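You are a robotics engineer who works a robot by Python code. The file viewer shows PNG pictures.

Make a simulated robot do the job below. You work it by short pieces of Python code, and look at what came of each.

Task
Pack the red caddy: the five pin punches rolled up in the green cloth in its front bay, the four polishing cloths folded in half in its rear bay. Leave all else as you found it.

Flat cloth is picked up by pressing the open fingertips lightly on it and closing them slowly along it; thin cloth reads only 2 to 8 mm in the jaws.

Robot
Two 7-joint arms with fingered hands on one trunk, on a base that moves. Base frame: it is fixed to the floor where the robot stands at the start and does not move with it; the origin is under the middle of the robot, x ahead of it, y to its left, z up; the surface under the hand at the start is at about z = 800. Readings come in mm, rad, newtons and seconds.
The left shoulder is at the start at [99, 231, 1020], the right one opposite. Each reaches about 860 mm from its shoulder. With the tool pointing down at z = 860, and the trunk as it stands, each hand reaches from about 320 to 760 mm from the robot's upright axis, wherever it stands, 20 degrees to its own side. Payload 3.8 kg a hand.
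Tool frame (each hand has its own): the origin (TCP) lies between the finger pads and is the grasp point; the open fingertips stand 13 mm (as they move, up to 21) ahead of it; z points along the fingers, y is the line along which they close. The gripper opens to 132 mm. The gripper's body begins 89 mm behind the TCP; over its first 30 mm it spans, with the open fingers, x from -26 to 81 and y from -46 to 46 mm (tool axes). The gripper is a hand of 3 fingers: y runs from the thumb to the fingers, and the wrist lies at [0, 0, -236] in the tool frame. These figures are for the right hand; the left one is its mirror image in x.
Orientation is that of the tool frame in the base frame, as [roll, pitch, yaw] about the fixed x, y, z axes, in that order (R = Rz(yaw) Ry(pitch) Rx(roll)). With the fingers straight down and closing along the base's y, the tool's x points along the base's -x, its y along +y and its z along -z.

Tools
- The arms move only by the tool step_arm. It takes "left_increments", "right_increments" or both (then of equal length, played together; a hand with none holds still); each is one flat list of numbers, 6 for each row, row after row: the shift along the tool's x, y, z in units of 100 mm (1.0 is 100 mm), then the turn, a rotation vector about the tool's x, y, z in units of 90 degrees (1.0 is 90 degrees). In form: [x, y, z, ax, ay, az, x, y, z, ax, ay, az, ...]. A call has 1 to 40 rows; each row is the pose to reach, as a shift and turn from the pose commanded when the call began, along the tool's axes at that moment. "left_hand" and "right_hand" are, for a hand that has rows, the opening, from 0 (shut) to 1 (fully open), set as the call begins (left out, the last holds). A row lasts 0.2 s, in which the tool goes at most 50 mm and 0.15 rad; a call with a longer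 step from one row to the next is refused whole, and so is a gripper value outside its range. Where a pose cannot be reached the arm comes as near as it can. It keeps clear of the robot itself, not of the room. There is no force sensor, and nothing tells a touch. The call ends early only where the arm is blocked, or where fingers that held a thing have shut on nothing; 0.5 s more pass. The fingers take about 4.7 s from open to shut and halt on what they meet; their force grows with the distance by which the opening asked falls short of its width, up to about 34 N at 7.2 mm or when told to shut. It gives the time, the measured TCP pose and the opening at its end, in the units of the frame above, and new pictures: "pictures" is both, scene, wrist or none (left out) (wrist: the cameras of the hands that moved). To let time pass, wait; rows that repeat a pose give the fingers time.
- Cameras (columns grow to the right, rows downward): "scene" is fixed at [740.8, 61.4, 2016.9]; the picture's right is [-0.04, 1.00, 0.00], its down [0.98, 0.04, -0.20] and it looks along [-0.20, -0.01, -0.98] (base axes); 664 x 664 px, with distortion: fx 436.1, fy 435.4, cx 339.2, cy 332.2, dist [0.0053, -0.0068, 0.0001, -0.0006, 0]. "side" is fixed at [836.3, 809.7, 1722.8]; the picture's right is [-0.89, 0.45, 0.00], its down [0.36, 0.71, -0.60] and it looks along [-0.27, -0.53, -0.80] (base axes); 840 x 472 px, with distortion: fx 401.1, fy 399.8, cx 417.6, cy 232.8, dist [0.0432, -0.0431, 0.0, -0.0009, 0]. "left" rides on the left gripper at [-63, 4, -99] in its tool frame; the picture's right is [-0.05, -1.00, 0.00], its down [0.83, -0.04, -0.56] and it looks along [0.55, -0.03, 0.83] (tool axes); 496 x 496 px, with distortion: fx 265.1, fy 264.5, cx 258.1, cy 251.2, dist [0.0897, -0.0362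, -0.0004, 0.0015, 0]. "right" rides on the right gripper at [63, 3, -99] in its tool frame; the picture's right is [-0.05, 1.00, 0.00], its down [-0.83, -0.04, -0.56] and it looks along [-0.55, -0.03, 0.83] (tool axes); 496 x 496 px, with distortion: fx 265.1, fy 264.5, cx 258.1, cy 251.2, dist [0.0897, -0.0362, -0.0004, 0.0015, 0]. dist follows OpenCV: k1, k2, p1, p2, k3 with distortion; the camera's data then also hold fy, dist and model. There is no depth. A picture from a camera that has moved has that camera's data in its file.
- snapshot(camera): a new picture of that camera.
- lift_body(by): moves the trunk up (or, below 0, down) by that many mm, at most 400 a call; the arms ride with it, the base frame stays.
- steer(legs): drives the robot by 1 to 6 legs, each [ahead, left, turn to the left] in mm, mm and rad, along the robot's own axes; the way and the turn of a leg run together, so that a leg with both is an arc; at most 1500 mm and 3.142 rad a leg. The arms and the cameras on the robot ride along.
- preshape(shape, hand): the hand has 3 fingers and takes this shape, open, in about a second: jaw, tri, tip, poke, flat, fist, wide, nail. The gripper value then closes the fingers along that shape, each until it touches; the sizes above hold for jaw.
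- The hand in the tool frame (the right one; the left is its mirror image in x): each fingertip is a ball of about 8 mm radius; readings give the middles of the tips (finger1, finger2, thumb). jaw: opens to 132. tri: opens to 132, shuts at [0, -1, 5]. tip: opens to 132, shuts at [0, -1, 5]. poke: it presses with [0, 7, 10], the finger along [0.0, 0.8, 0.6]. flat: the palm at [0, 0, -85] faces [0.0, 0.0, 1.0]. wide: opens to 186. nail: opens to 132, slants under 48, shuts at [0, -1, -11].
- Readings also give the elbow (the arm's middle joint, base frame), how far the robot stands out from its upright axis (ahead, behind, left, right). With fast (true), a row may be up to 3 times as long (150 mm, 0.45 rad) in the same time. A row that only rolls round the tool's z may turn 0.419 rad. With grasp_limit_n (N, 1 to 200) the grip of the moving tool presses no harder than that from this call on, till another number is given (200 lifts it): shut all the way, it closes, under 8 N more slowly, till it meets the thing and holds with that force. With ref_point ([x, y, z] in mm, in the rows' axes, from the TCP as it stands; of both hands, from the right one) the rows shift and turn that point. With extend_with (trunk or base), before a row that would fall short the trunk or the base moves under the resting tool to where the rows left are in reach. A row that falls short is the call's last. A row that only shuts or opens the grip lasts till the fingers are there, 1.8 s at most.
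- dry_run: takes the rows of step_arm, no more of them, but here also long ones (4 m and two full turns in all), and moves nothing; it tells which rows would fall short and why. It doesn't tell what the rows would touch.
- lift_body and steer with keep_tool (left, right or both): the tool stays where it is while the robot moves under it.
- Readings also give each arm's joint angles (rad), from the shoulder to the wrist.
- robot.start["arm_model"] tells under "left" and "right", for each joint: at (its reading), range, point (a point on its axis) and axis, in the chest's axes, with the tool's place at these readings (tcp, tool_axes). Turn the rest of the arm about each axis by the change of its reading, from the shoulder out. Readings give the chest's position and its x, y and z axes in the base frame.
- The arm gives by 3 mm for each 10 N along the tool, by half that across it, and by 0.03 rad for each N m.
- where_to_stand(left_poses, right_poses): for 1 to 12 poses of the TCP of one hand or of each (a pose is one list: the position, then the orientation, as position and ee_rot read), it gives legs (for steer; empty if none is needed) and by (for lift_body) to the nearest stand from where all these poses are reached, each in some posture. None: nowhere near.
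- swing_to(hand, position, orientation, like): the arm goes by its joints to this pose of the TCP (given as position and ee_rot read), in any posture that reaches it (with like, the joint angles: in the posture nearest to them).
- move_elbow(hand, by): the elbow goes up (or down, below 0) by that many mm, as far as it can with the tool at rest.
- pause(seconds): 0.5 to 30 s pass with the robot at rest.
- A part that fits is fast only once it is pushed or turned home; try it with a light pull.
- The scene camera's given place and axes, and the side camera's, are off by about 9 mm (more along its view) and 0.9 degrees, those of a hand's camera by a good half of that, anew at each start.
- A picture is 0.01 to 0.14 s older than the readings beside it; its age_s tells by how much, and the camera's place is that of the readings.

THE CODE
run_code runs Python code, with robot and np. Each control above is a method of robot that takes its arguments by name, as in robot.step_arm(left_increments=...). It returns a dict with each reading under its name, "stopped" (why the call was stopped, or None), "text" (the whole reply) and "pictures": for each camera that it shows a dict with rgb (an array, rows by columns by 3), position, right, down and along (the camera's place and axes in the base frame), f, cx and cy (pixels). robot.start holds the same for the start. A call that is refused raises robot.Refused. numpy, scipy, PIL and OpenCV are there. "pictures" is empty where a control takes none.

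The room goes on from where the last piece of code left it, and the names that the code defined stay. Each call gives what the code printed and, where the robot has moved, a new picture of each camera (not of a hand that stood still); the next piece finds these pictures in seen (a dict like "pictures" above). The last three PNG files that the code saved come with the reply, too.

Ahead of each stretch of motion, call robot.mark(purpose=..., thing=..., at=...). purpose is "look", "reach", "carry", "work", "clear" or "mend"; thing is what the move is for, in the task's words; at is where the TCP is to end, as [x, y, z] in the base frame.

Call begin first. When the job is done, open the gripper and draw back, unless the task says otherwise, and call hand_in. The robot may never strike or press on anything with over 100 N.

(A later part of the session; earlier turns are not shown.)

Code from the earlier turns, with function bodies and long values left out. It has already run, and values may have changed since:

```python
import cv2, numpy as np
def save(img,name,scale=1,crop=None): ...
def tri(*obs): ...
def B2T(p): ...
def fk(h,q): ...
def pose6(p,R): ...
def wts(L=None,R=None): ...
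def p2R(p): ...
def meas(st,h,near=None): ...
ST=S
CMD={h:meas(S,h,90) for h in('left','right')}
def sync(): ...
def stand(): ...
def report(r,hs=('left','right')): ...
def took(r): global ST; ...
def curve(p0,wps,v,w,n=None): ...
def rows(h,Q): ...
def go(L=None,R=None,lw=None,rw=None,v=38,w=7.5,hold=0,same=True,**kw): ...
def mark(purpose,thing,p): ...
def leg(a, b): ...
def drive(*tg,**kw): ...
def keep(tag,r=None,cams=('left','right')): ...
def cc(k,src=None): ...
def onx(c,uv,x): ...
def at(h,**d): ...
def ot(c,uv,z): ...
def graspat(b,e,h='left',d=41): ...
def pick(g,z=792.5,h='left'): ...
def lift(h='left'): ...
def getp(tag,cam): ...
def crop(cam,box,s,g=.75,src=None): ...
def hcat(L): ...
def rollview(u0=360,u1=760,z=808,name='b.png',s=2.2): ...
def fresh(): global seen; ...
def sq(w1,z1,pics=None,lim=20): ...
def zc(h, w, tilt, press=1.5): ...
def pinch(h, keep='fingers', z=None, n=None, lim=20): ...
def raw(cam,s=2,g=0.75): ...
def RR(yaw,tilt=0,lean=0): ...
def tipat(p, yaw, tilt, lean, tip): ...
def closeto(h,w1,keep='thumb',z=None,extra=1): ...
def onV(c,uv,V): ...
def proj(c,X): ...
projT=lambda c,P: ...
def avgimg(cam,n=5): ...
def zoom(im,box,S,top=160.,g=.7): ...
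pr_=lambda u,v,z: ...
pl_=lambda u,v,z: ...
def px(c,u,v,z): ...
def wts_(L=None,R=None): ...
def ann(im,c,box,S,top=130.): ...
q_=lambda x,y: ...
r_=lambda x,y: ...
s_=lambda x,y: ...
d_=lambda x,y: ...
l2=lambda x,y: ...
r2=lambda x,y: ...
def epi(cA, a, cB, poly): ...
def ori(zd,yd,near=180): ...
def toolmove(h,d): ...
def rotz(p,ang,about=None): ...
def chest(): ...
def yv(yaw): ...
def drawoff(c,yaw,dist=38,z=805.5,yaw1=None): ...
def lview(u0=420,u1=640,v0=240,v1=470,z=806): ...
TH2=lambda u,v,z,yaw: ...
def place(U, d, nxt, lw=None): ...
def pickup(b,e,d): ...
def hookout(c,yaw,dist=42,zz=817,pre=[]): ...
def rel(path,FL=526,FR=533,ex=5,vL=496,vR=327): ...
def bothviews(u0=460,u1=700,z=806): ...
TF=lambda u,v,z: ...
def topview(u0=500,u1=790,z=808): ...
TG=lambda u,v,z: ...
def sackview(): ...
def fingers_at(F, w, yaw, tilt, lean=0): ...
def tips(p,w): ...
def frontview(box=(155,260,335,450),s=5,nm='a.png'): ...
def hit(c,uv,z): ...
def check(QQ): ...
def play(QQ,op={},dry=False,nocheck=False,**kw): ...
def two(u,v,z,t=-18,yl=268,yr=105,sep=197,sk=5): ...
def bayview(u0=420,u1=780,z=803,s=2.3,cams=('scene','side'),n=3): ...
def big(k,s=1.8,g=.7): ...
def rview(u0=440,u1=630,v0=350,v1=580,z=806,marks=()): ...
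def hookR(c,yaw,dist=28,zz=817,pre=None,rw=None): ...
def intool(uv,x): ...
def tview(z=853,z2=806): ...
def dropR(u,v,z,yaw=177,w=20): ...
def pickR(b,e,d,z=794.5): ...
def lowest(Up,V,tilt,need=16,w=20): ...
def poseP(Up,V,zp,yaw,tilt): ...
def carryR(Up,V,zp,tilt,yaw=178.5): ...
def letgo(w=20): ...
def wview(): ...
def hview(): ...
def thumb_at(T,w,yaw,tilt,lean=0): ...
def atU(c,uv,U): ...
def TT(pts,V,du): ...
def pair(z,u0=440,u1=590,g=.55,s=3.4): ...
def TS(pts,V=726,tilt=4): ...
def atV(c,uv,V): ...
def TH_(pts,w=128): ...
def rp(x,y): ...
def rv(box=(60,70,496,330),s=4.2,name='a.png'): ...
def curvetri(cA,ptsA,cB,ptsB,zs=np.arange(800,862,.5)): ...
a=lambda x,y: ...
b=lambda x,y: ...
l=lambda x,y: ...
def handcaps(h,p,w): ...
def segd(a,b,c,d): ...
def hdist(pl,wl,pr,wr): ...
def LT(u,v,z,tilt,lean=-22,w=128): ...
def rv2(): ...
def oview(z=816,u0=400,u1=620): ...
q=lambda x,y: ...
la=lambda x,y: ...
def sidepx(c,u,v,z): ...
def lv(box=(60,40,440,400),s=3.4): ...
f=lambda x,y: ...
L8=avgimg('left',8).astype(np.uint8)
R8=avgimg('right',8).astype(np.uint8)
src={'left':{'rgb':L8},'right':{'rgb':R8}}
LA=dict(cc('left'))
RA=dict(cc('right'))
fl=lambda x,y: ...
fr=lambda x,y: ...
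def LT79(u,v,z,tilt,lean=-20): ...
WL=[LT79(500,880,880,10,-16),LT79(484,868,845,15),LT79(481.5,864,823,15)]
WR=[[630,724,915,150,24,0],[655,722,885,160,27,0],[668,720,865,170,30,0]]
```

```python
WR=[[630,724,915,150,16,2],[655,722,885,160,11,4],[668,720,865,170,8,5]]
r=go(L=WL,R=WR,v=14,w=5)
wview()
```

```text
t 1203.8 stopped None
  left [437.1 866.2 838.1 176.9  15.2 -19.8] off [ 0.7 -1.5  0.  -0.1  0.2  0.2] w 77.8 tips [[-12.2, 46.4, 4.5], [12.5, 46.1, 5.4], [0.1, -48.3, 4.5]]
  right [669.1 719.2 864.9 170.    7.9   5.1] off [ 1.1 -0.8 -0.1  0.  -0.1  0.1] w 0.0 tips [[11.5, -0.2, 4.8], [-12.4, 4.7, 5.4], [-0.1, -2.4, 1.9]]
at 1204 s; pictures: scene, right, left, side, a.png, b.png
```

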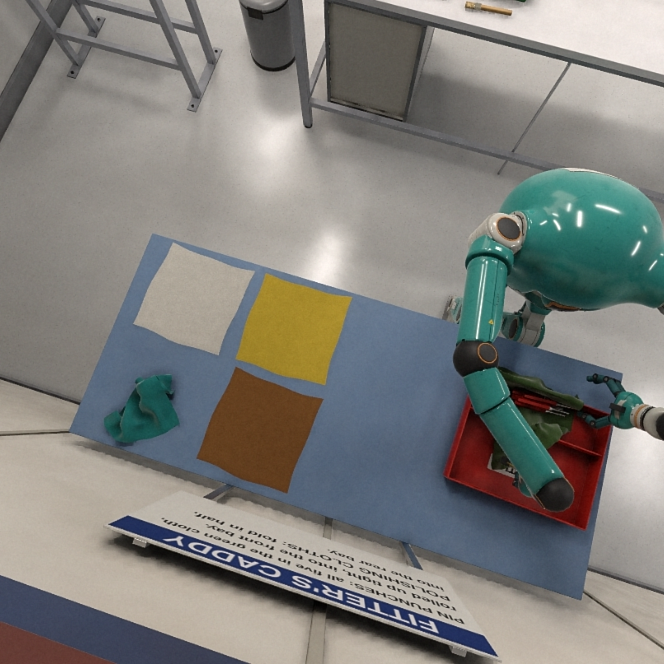

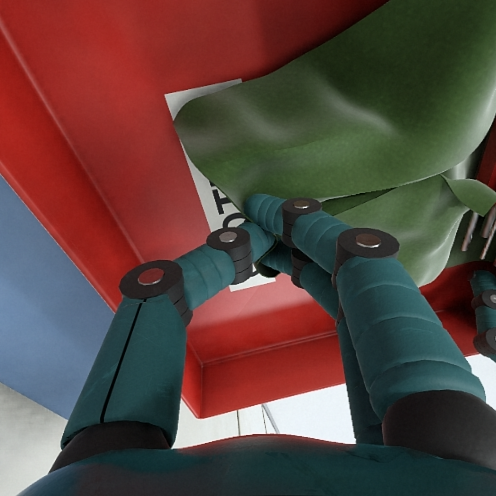

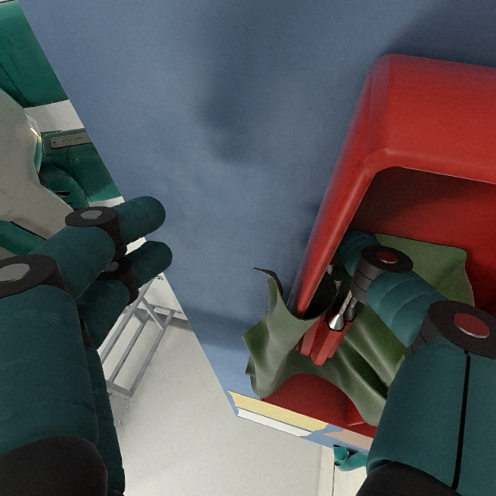

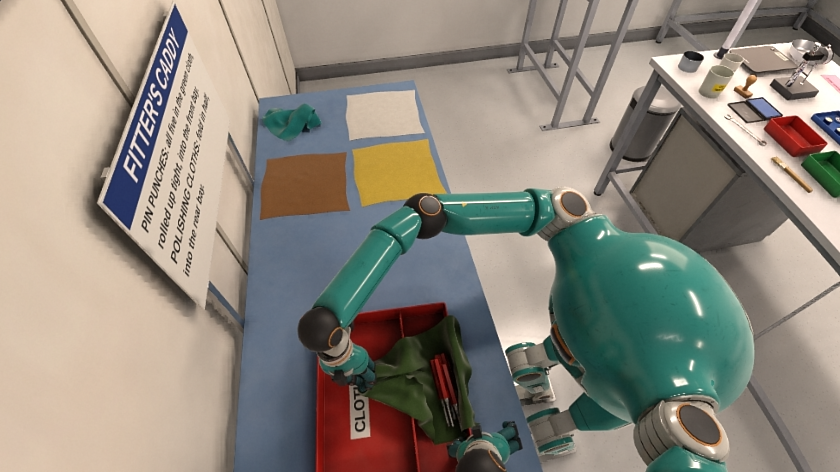

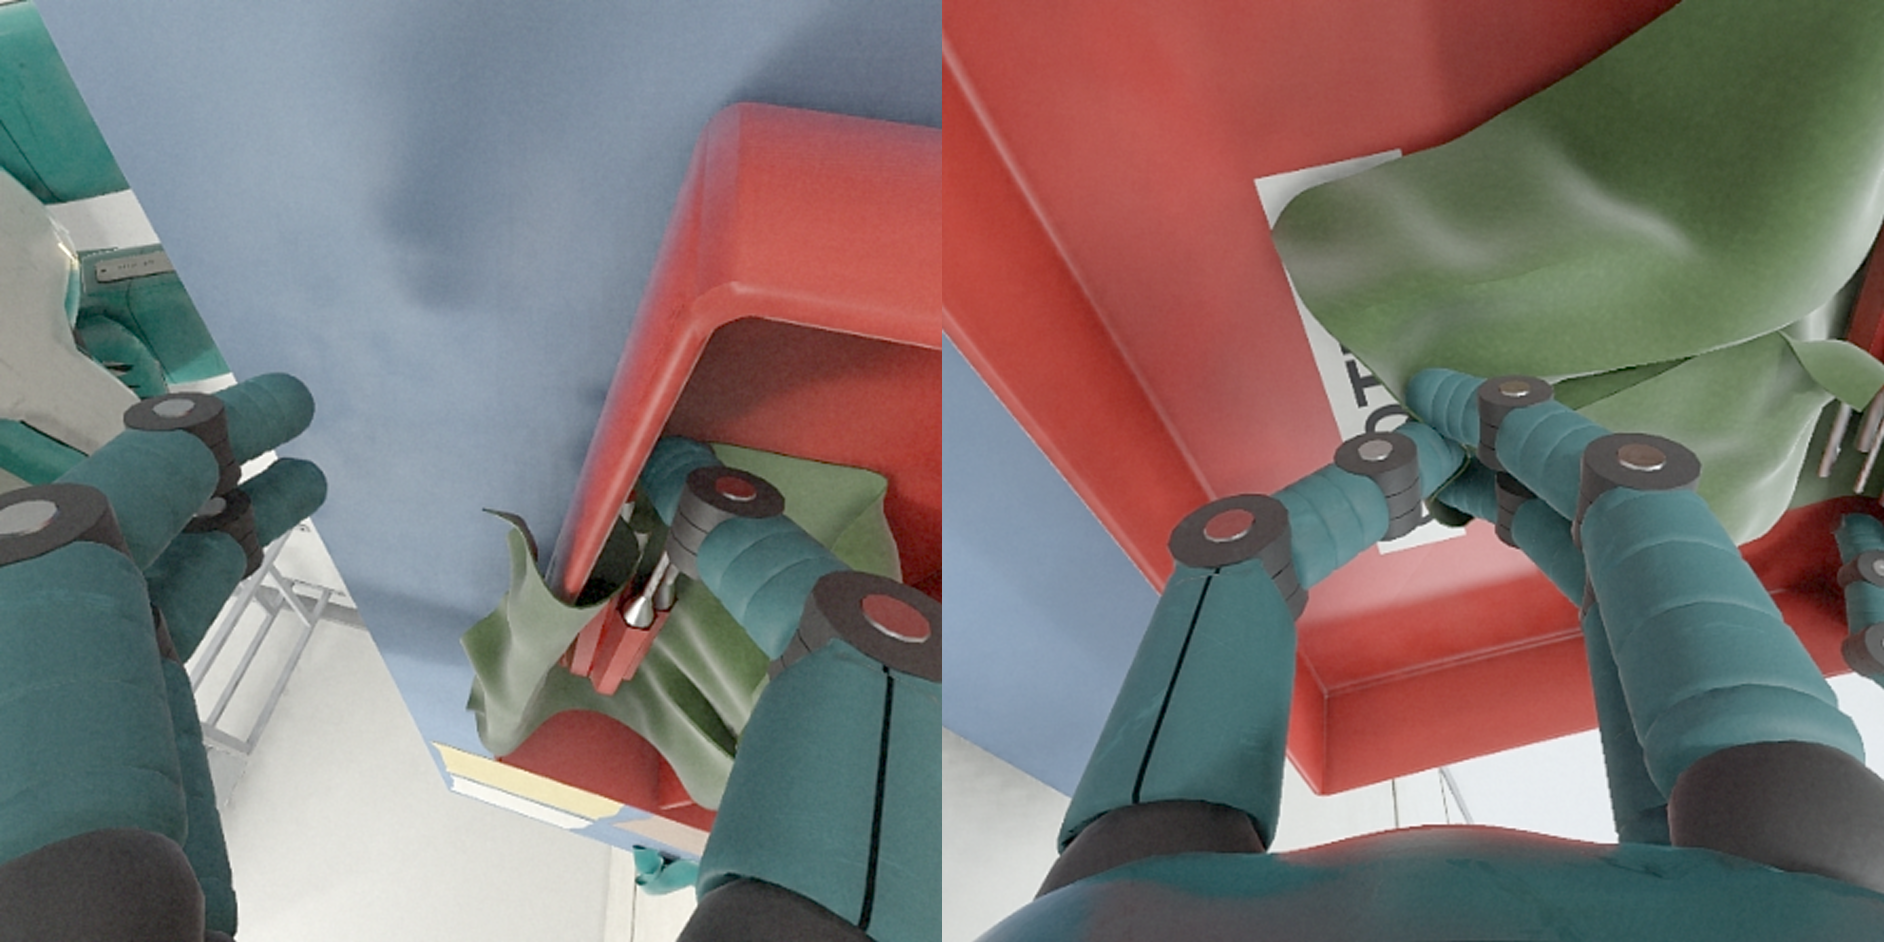

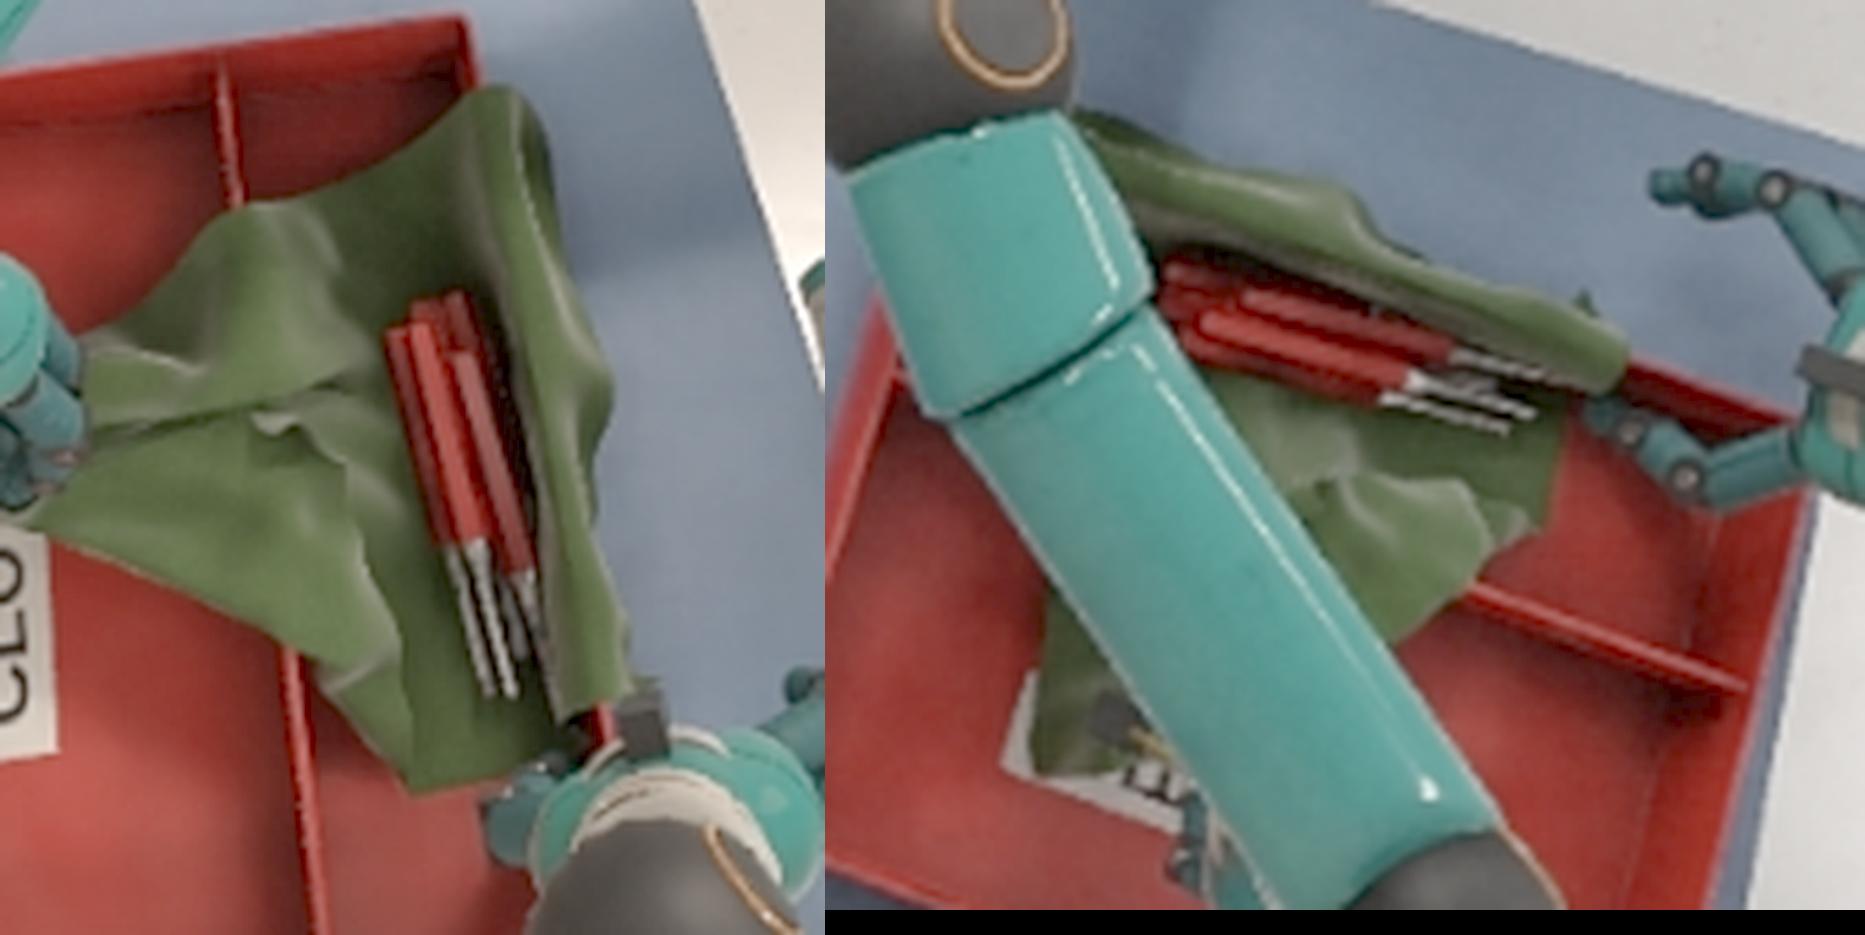

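```python
L8=avgimg('left',8).astype(np.uint8); src={'left':{'rgb':L8}}
save(crop('left',(270,210,410,380),7,g=.5,src=src),'a.png'); oview(z=822,u0=420,u1=700)
L_=cc('left'); m=meas(ST,'left'); T=m[:3]+RR(*m[3:])@np.array(ST['left_fingertips'][2]); print(T.round(1))
print(ot(L_,(628/1.9,508/1.9),822), ot(L_,(682/1.9,470/1.9),T[2]))
```

```text
[482.8 862.1 822.3]
[474.9 841.3 822. ] [483.3 862.  822.3]
at 1204 s; pictures: a.png, b.png
```

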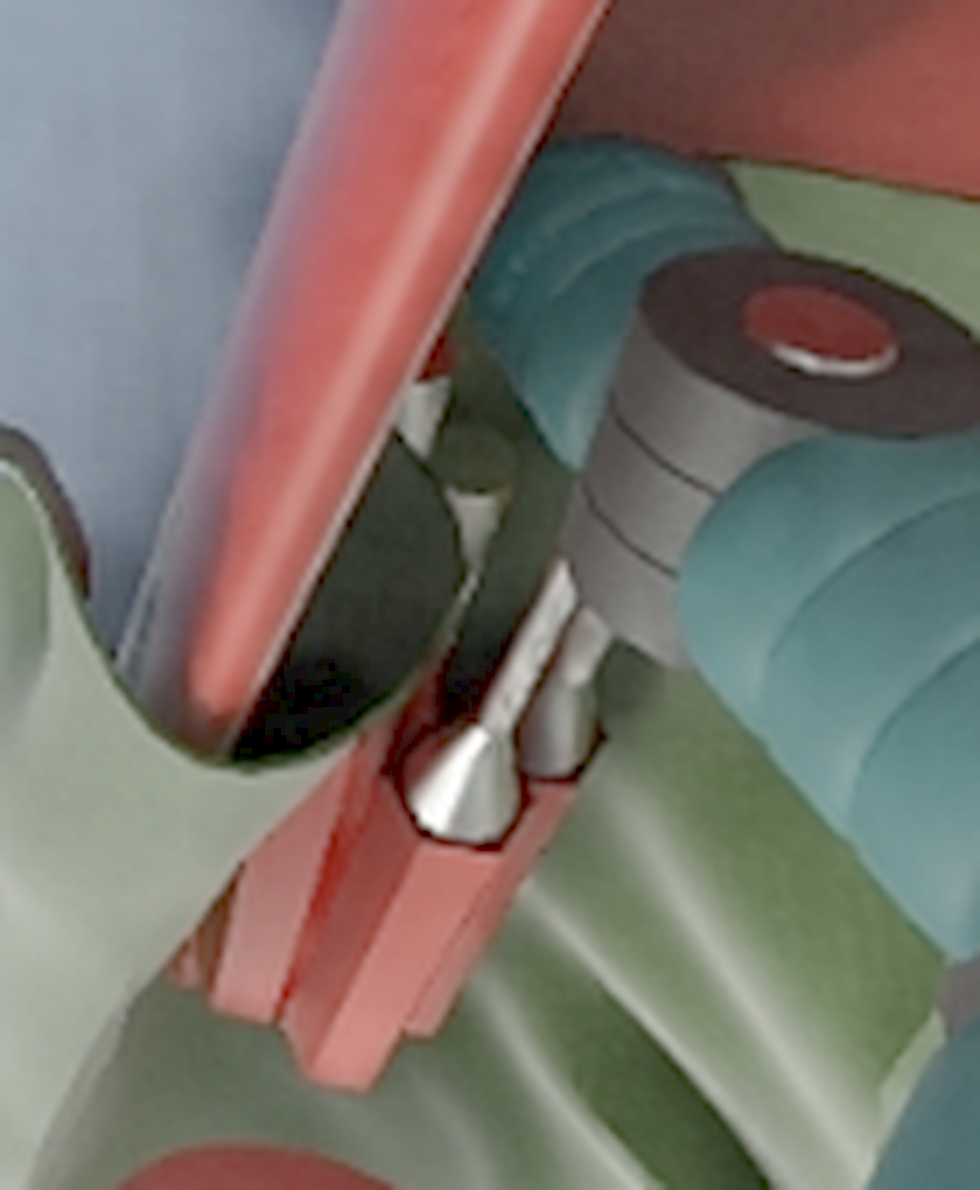

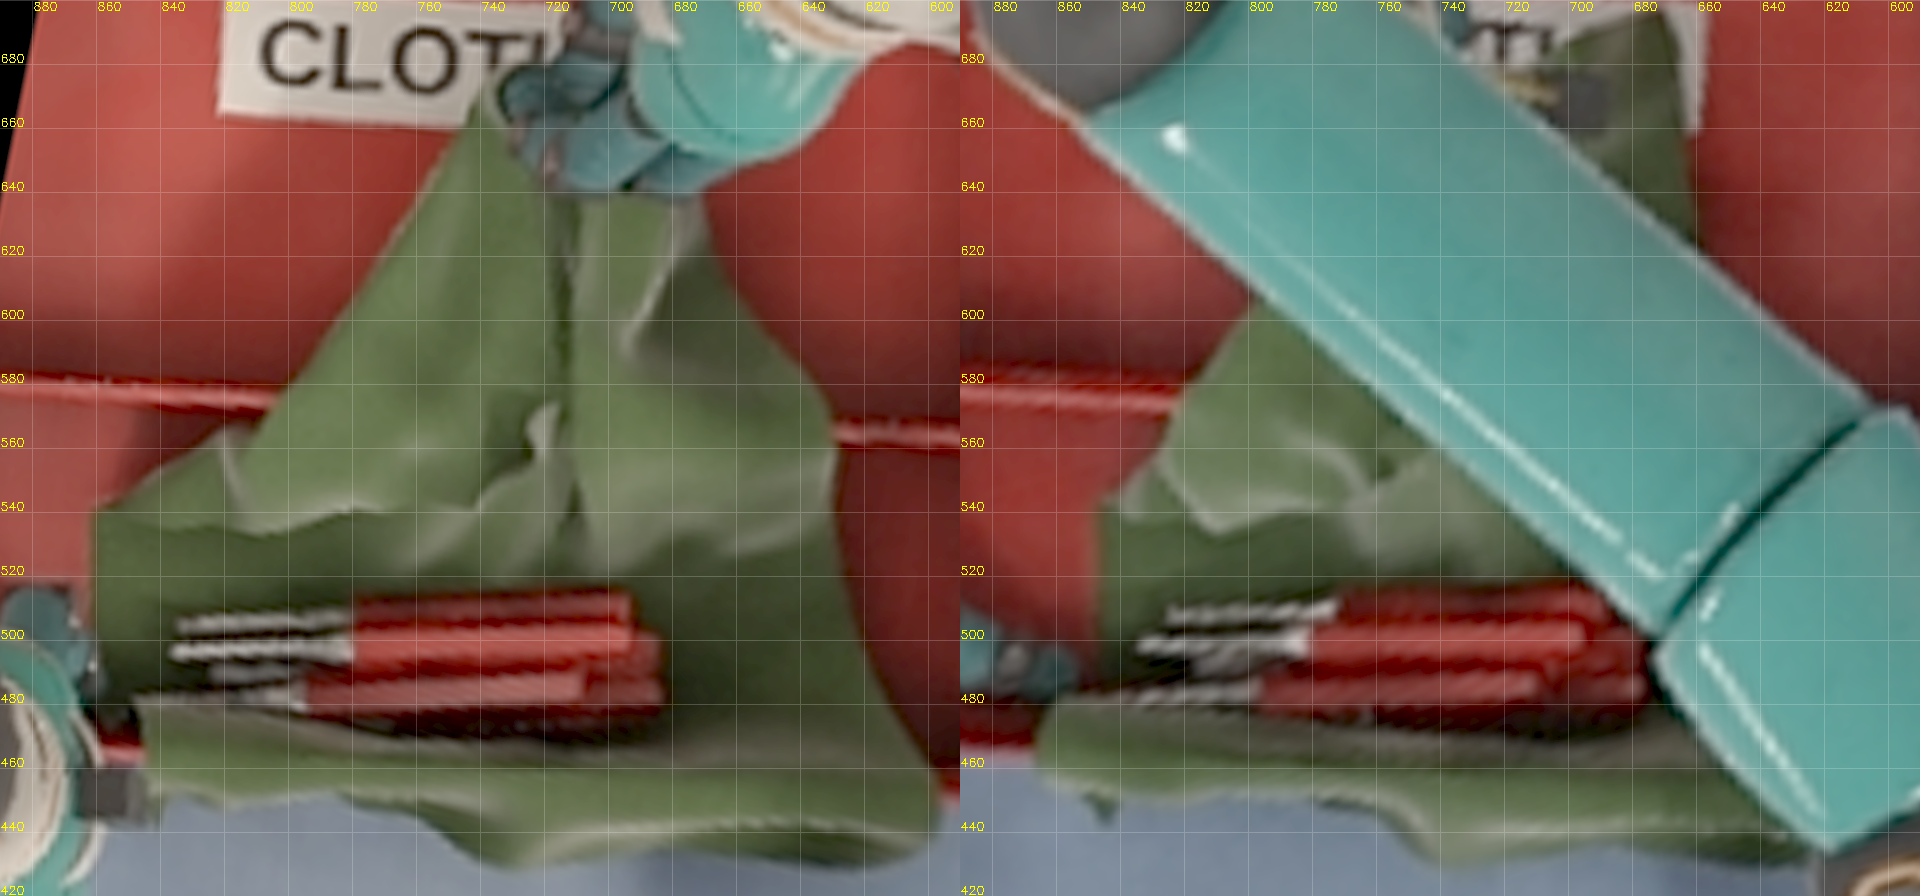

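```python
mark('mend','pin punches',LT79(478.3,838,823,15))
r=go(L=[LT79(478.8,857,823,15),LT79(478.3,838,823,15)],v=7)
r=go(L=[LT79(482,848,830,15),LT79(490,856,875,10),[452,850,900,177,-10,-15]],v=20)
wview(); oview(z=822,u0=420,u1=700)
```

```text
t 1205.6 stopped None
  left [434.3 840.3 838.3 176.9  15.  -19.7] off [ 1.1 -1.4  0.2 -0.1  0.   0.3] w 77.8 tips [[-12.2, 46.4, 4.5], [12.5, 46.1, 5.4], [-0.3, -49.1, 3.8]]
t 1208.2 stopped None
  left [453.  849.1 899.8 176.9  -9.9 -15.2] off [ 1.  -0.9 -0.2 -0.1  0.1 -0.2] w 77.8 tips [[-12.2, 46.4, 4.5], [12.5, 46.1, 5.4], [-0.3, -49.1, 3.8]]
at 1208 s; pictures: scene, left, side, a.png, b.png
```

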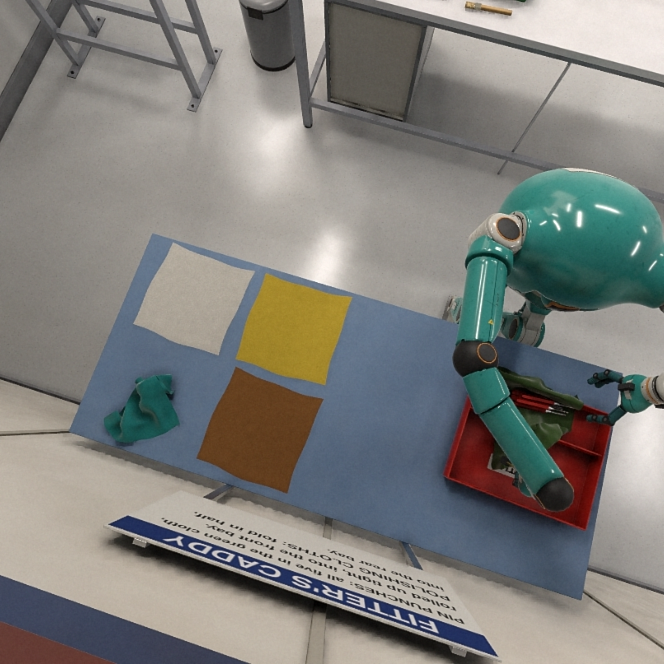

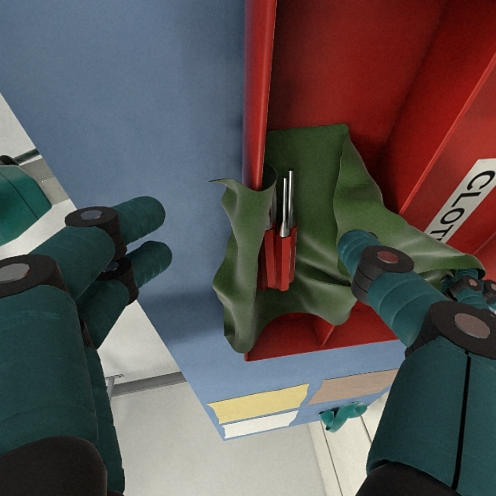

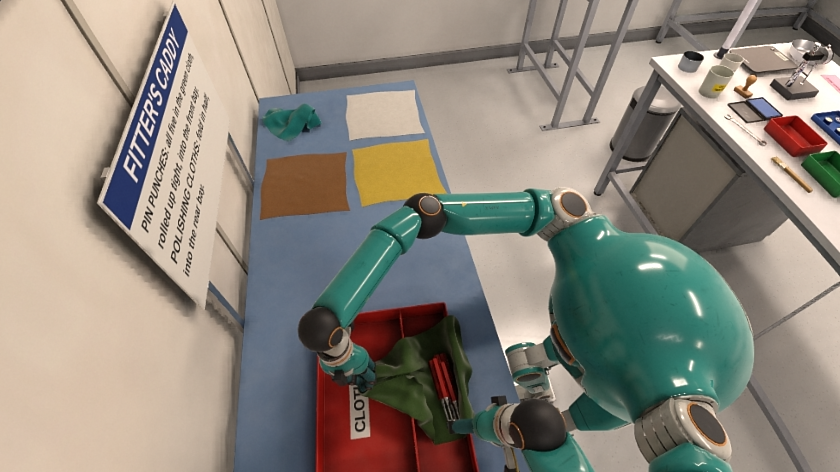

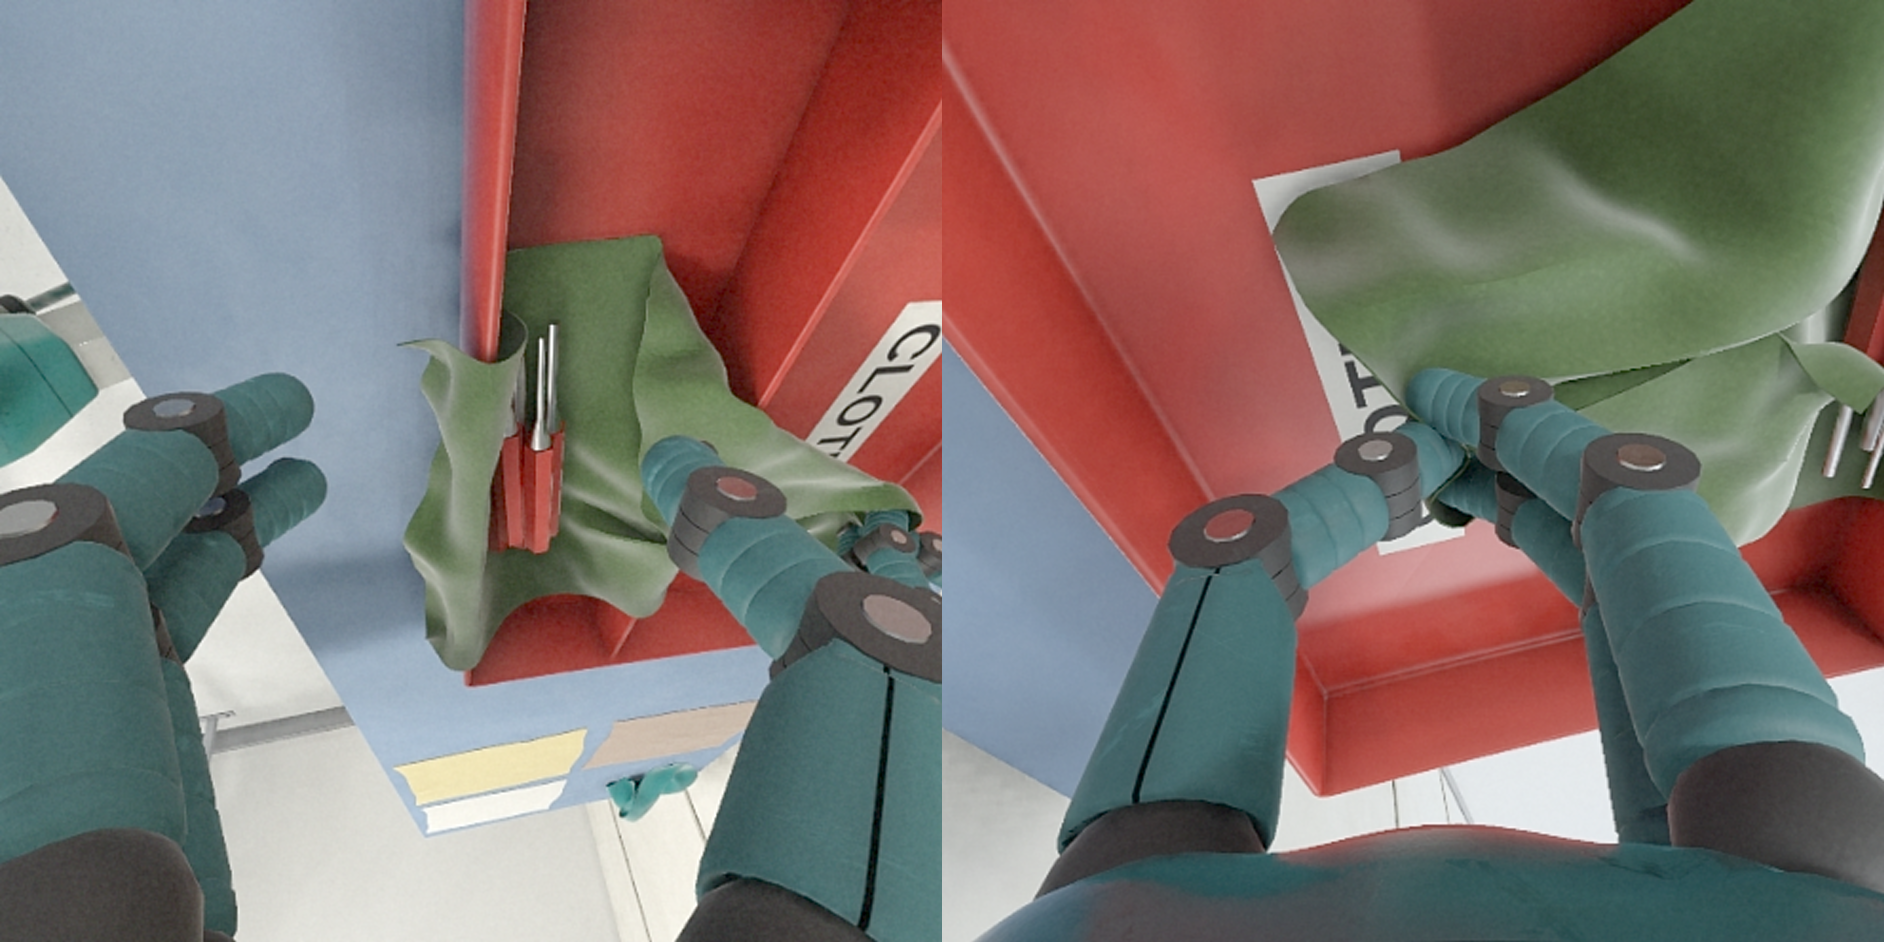

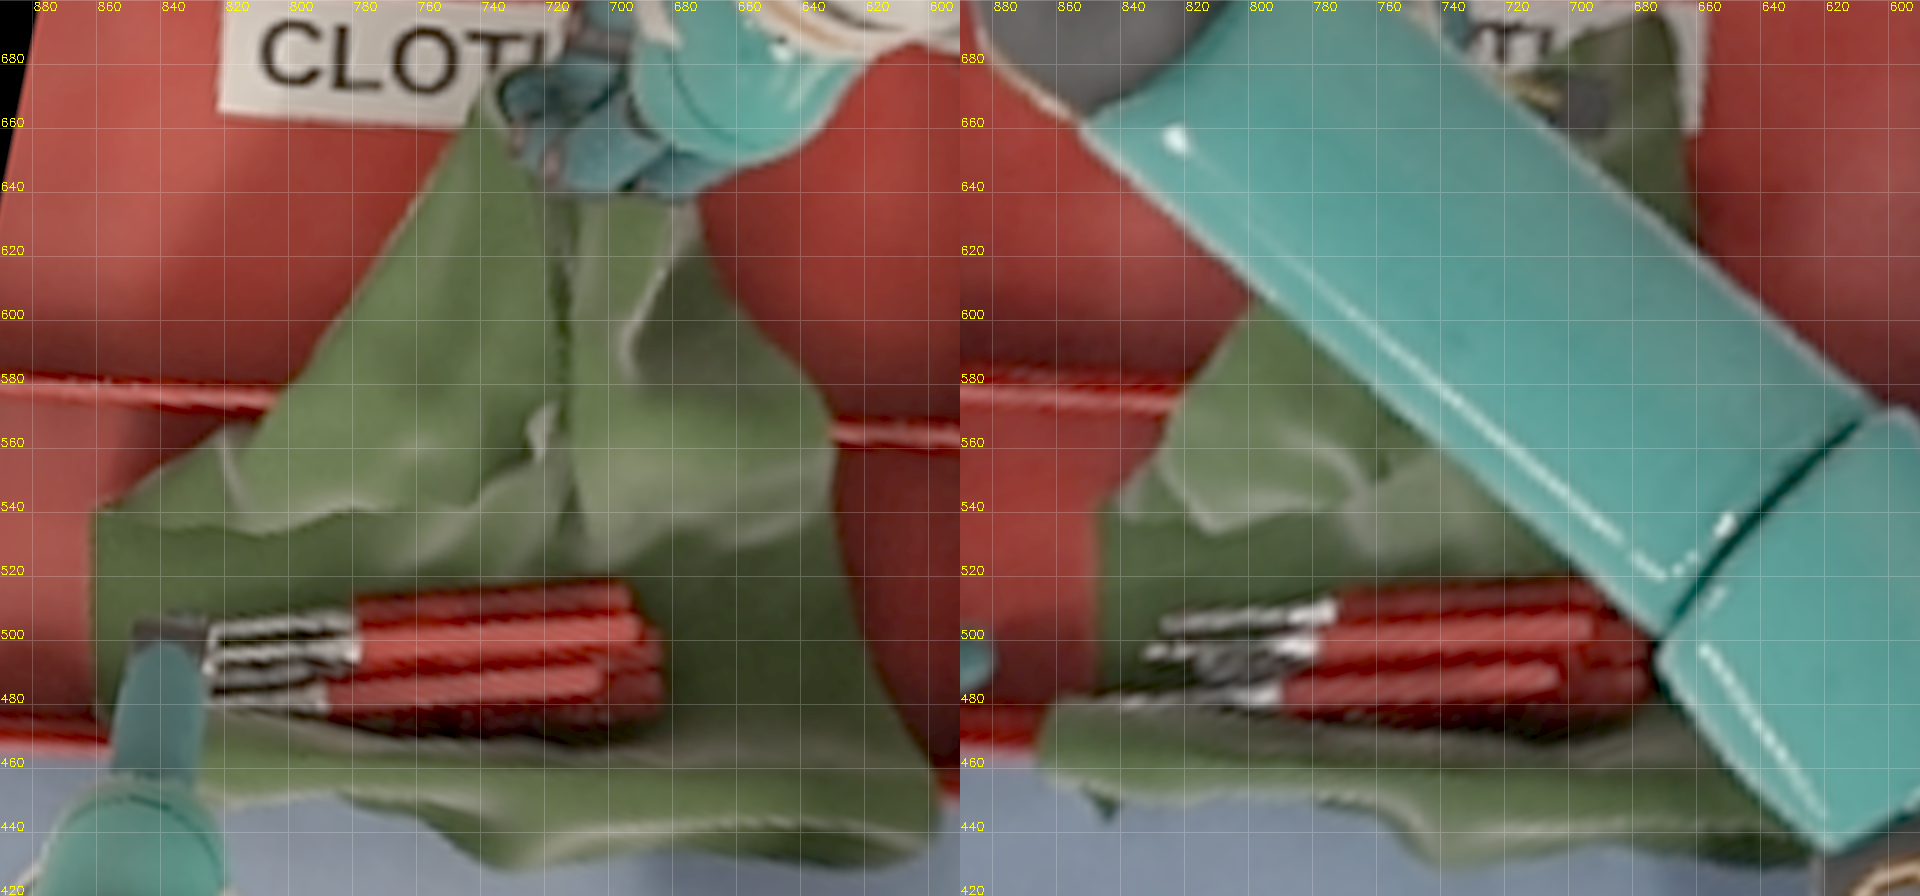

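```python
def LF(u,v,z,tilt=-28,lean=-6,w=55): return fingers_at((u,v,z),w,177,tilt,lean)
WL=[LF(405,790,862,-22,-10),LF(402,738,828),LF(412,731,811.5),LF(435,731,811)]
for p in WL: print(np.round(p,0),np.round(tips(p,55)[1],0))
print(hdist(LF(500,731,848),55,CMD['right'],0))
mark('reach','green cloth',WL[-1])
r=go(L=WL,lw=55,v=18,w=5)
lv(box=(30,60,430,440),s=3.2)
```

```text
[436. 789. 880. 177. -22. -10.] [470. 787. 890.]
[431. 737. 849. 177. -28.  -6.] [464. 734. 863.]
[441. 730. 833. 177. -28.  -6.] [474. 727. 846.]
[464. 730. 832. 177. -28.  -6.] [497. 727. 846.]
(np.float64(58.5), 7, 2)
Traceback (most recent call last):
  File "code461", line 6, in <module>
    r=go(L=WL,lw=55,v=18,w=5)
  File "code11", line 57, in go
    return play(QQ,{'left':lw,'right':rw},**kw)
  File "code327", line 9, in play
    if not dry and not nocheck: check(QQ)
                                ~~~~~^^^^
  File "code327", line 6, in check
    if 'every row is in reach' not in r['text']: raise RuntimeError('dry run: '+r['text'][:600])
                                                 ^^^^^^^^^^^^^^^^^^^^^^^^^^^^^^^^^^^^^^^^^^^^^^^
RuntimeError: dry run: left hand would fall short: row 4, 5, 6, 7 (row 4: joint 4, 6 at its end (1 is at the shoulder); short by 8.0 mm and 0.035 rad; another posture of the arm reaches the last pose; with extend_with the robot looks for a place from which the rows are in reach)
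left fingertips at the last pose, as now bent (base frame): [[611.0, 599.0, 805.0], [602.0, 577.0, 806.0], [686.0, 561.0, 852.0]]
at 1208 s; pictures: scene, side
```

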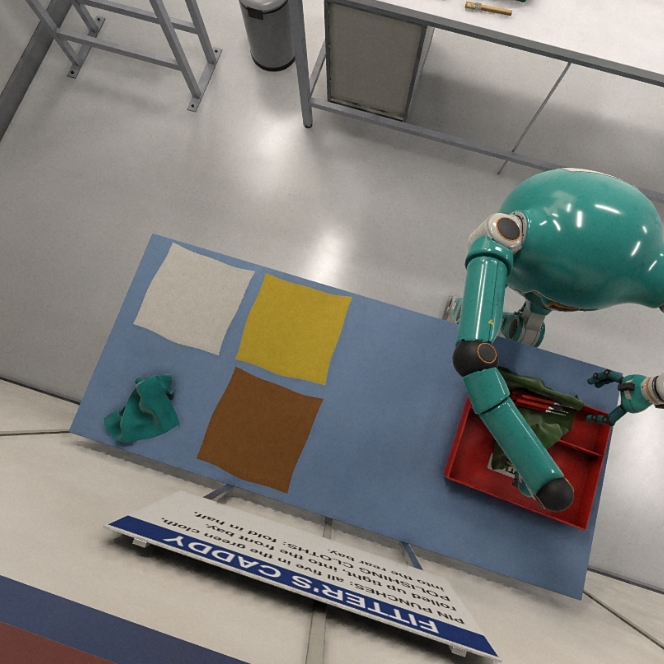

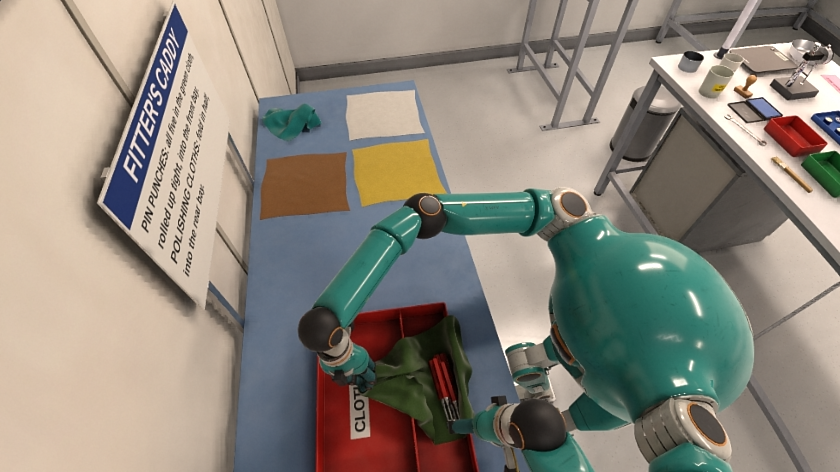

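```python
WL=[LF(412,775,872,-13,-5),LF(412,734,836,-20,-3),LF(418,731,812,-25,-3),LF(435,731,810.5,-28,-3)]
mark('reach','green cloth',WL[-1])
r=go(L=WL,lw=55,v=18,w=5)
lv(box=(30,60,430,440),s=3.2)
```

```text
t 1211.0 stopped None
  left [464.4 728.4 830.9 177.1 -27.7  -2.8] off [ 0.5 -1.  -0.7  0.1  0.3  0.2] w 54.6 tips [[-12.2, 34.7, 4.3], [13.2, 36.0, 4.5], [-0.2, -36.0, 4.1]]
at 1211 s; pictures: scene, left, side, a.png, b.png
```

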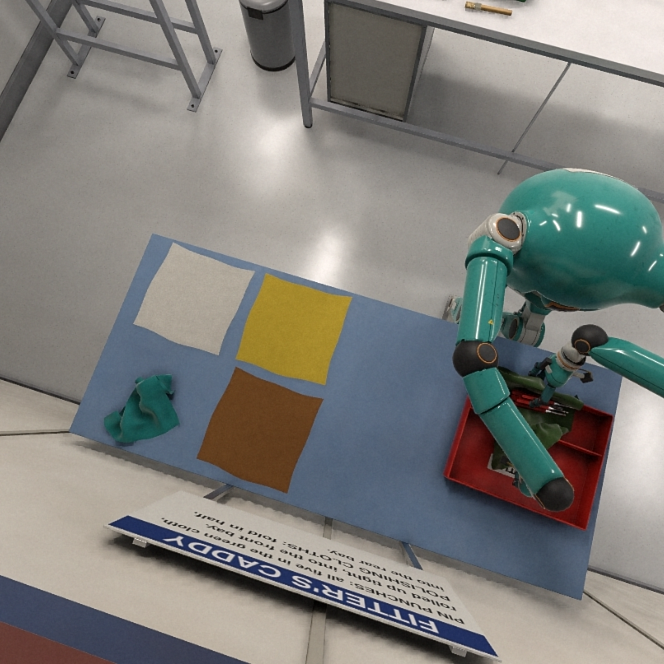

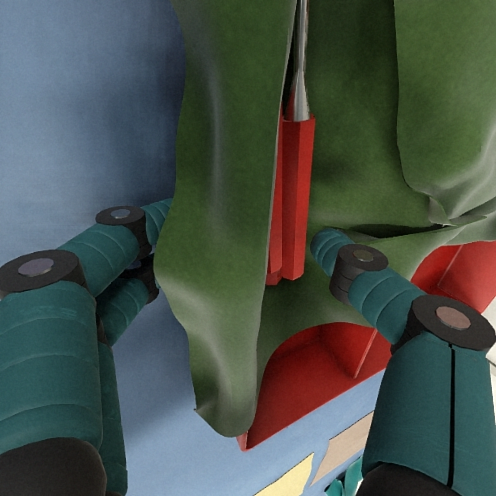

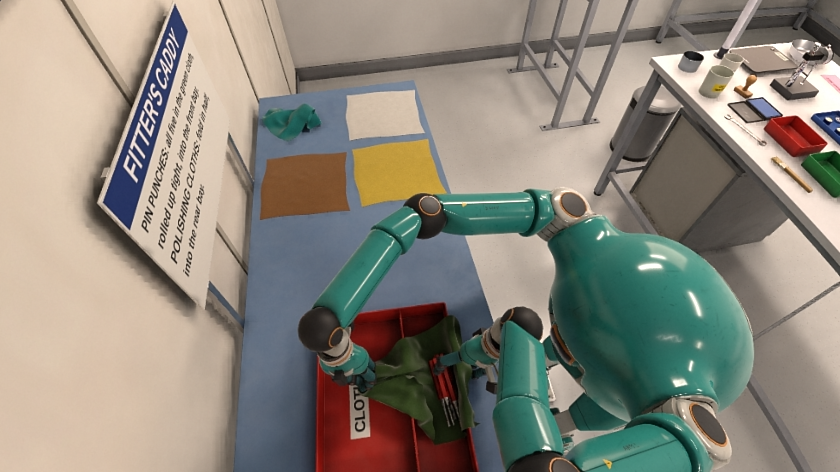

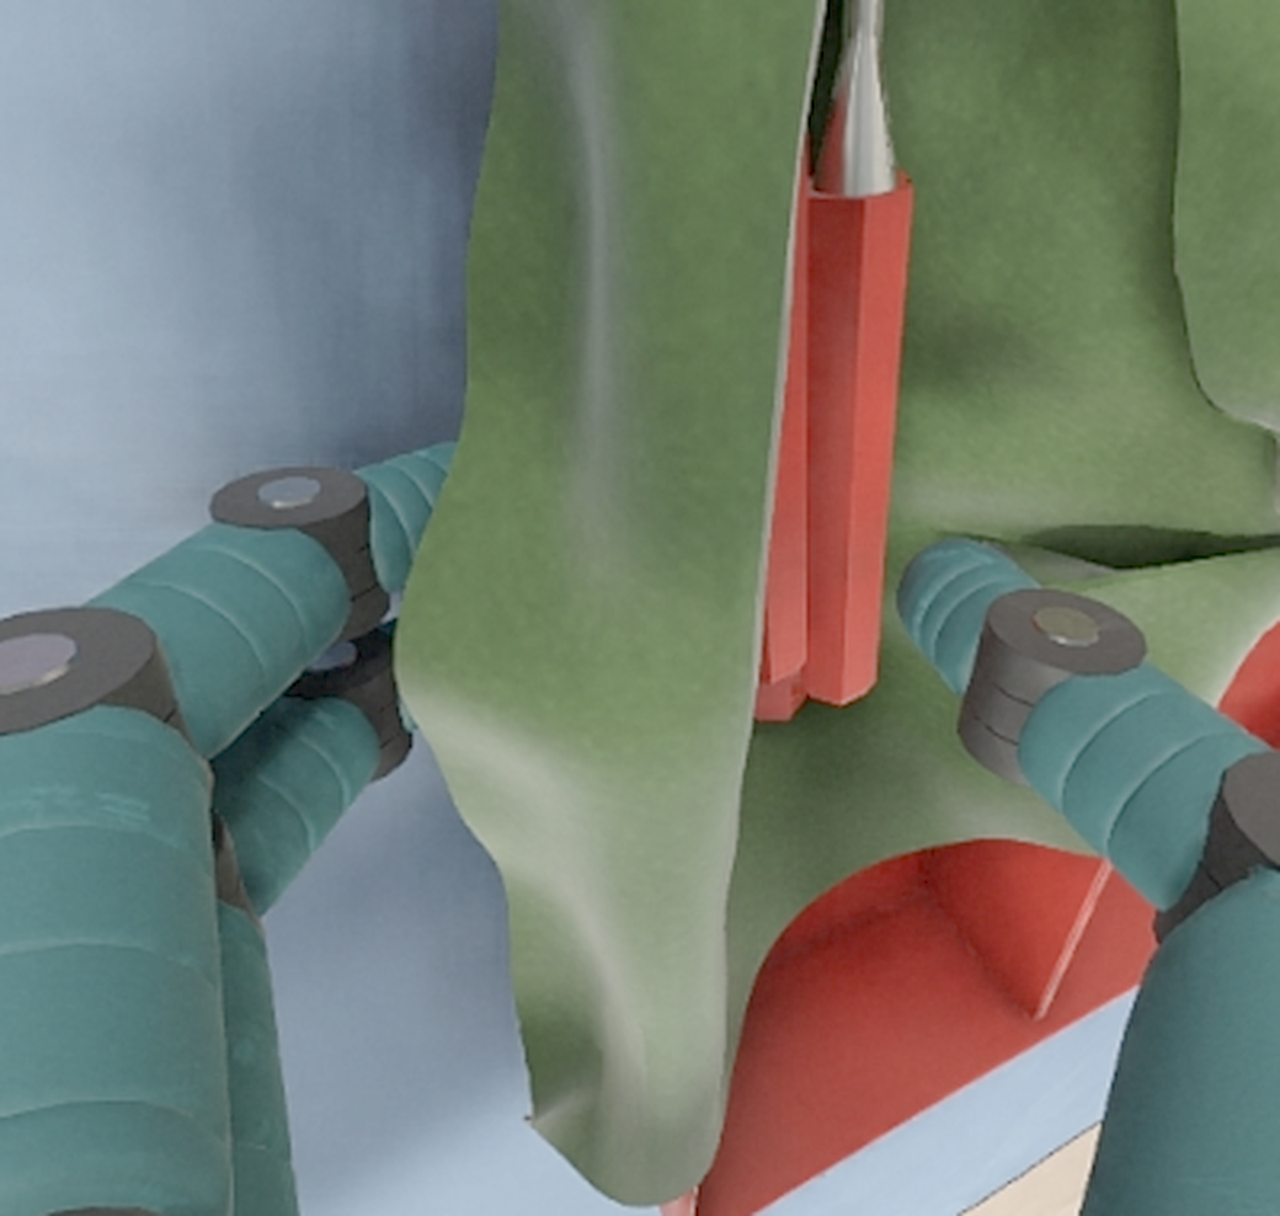

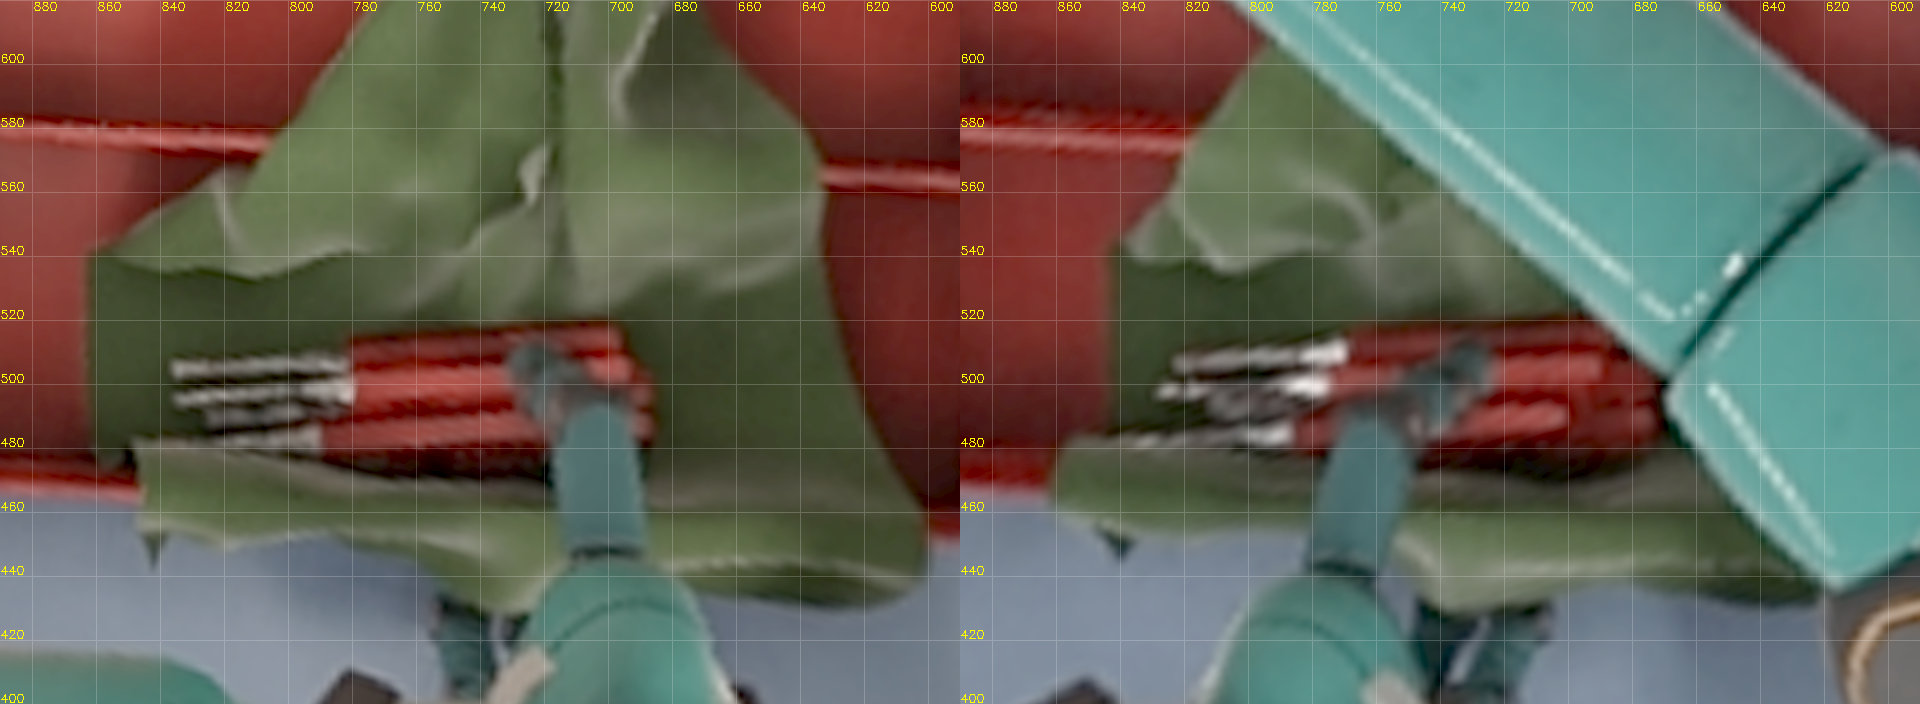

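```python
WL=[LF(440,731,817,-28,-3),LF(441.5,731,835,-28,-3),LF(443,731,855,-28,-3),LF(451,731,867,-28,-3),LF(474,731,866,-28,-3)]
mark('work','green cloth',WL[-1])
r=go(L=WL,v=8,w=5)
lv(box=(30,20,430,440),s=3)
```

```text
t 1213.9 stopped None
  left [503.9 728.6 887.2 177.1 -27.7  -2.9] off [ 1.  -0.8  0.1  0.1  0.3  0.1] w 54.6 tips [[-12.2, 34.7, 4.3], [13.2, 36.0, 4.5], [-0.2, -36.0, 4.1]]
at 1215 s; pictures: scene, left, side, a.png, b.png
```

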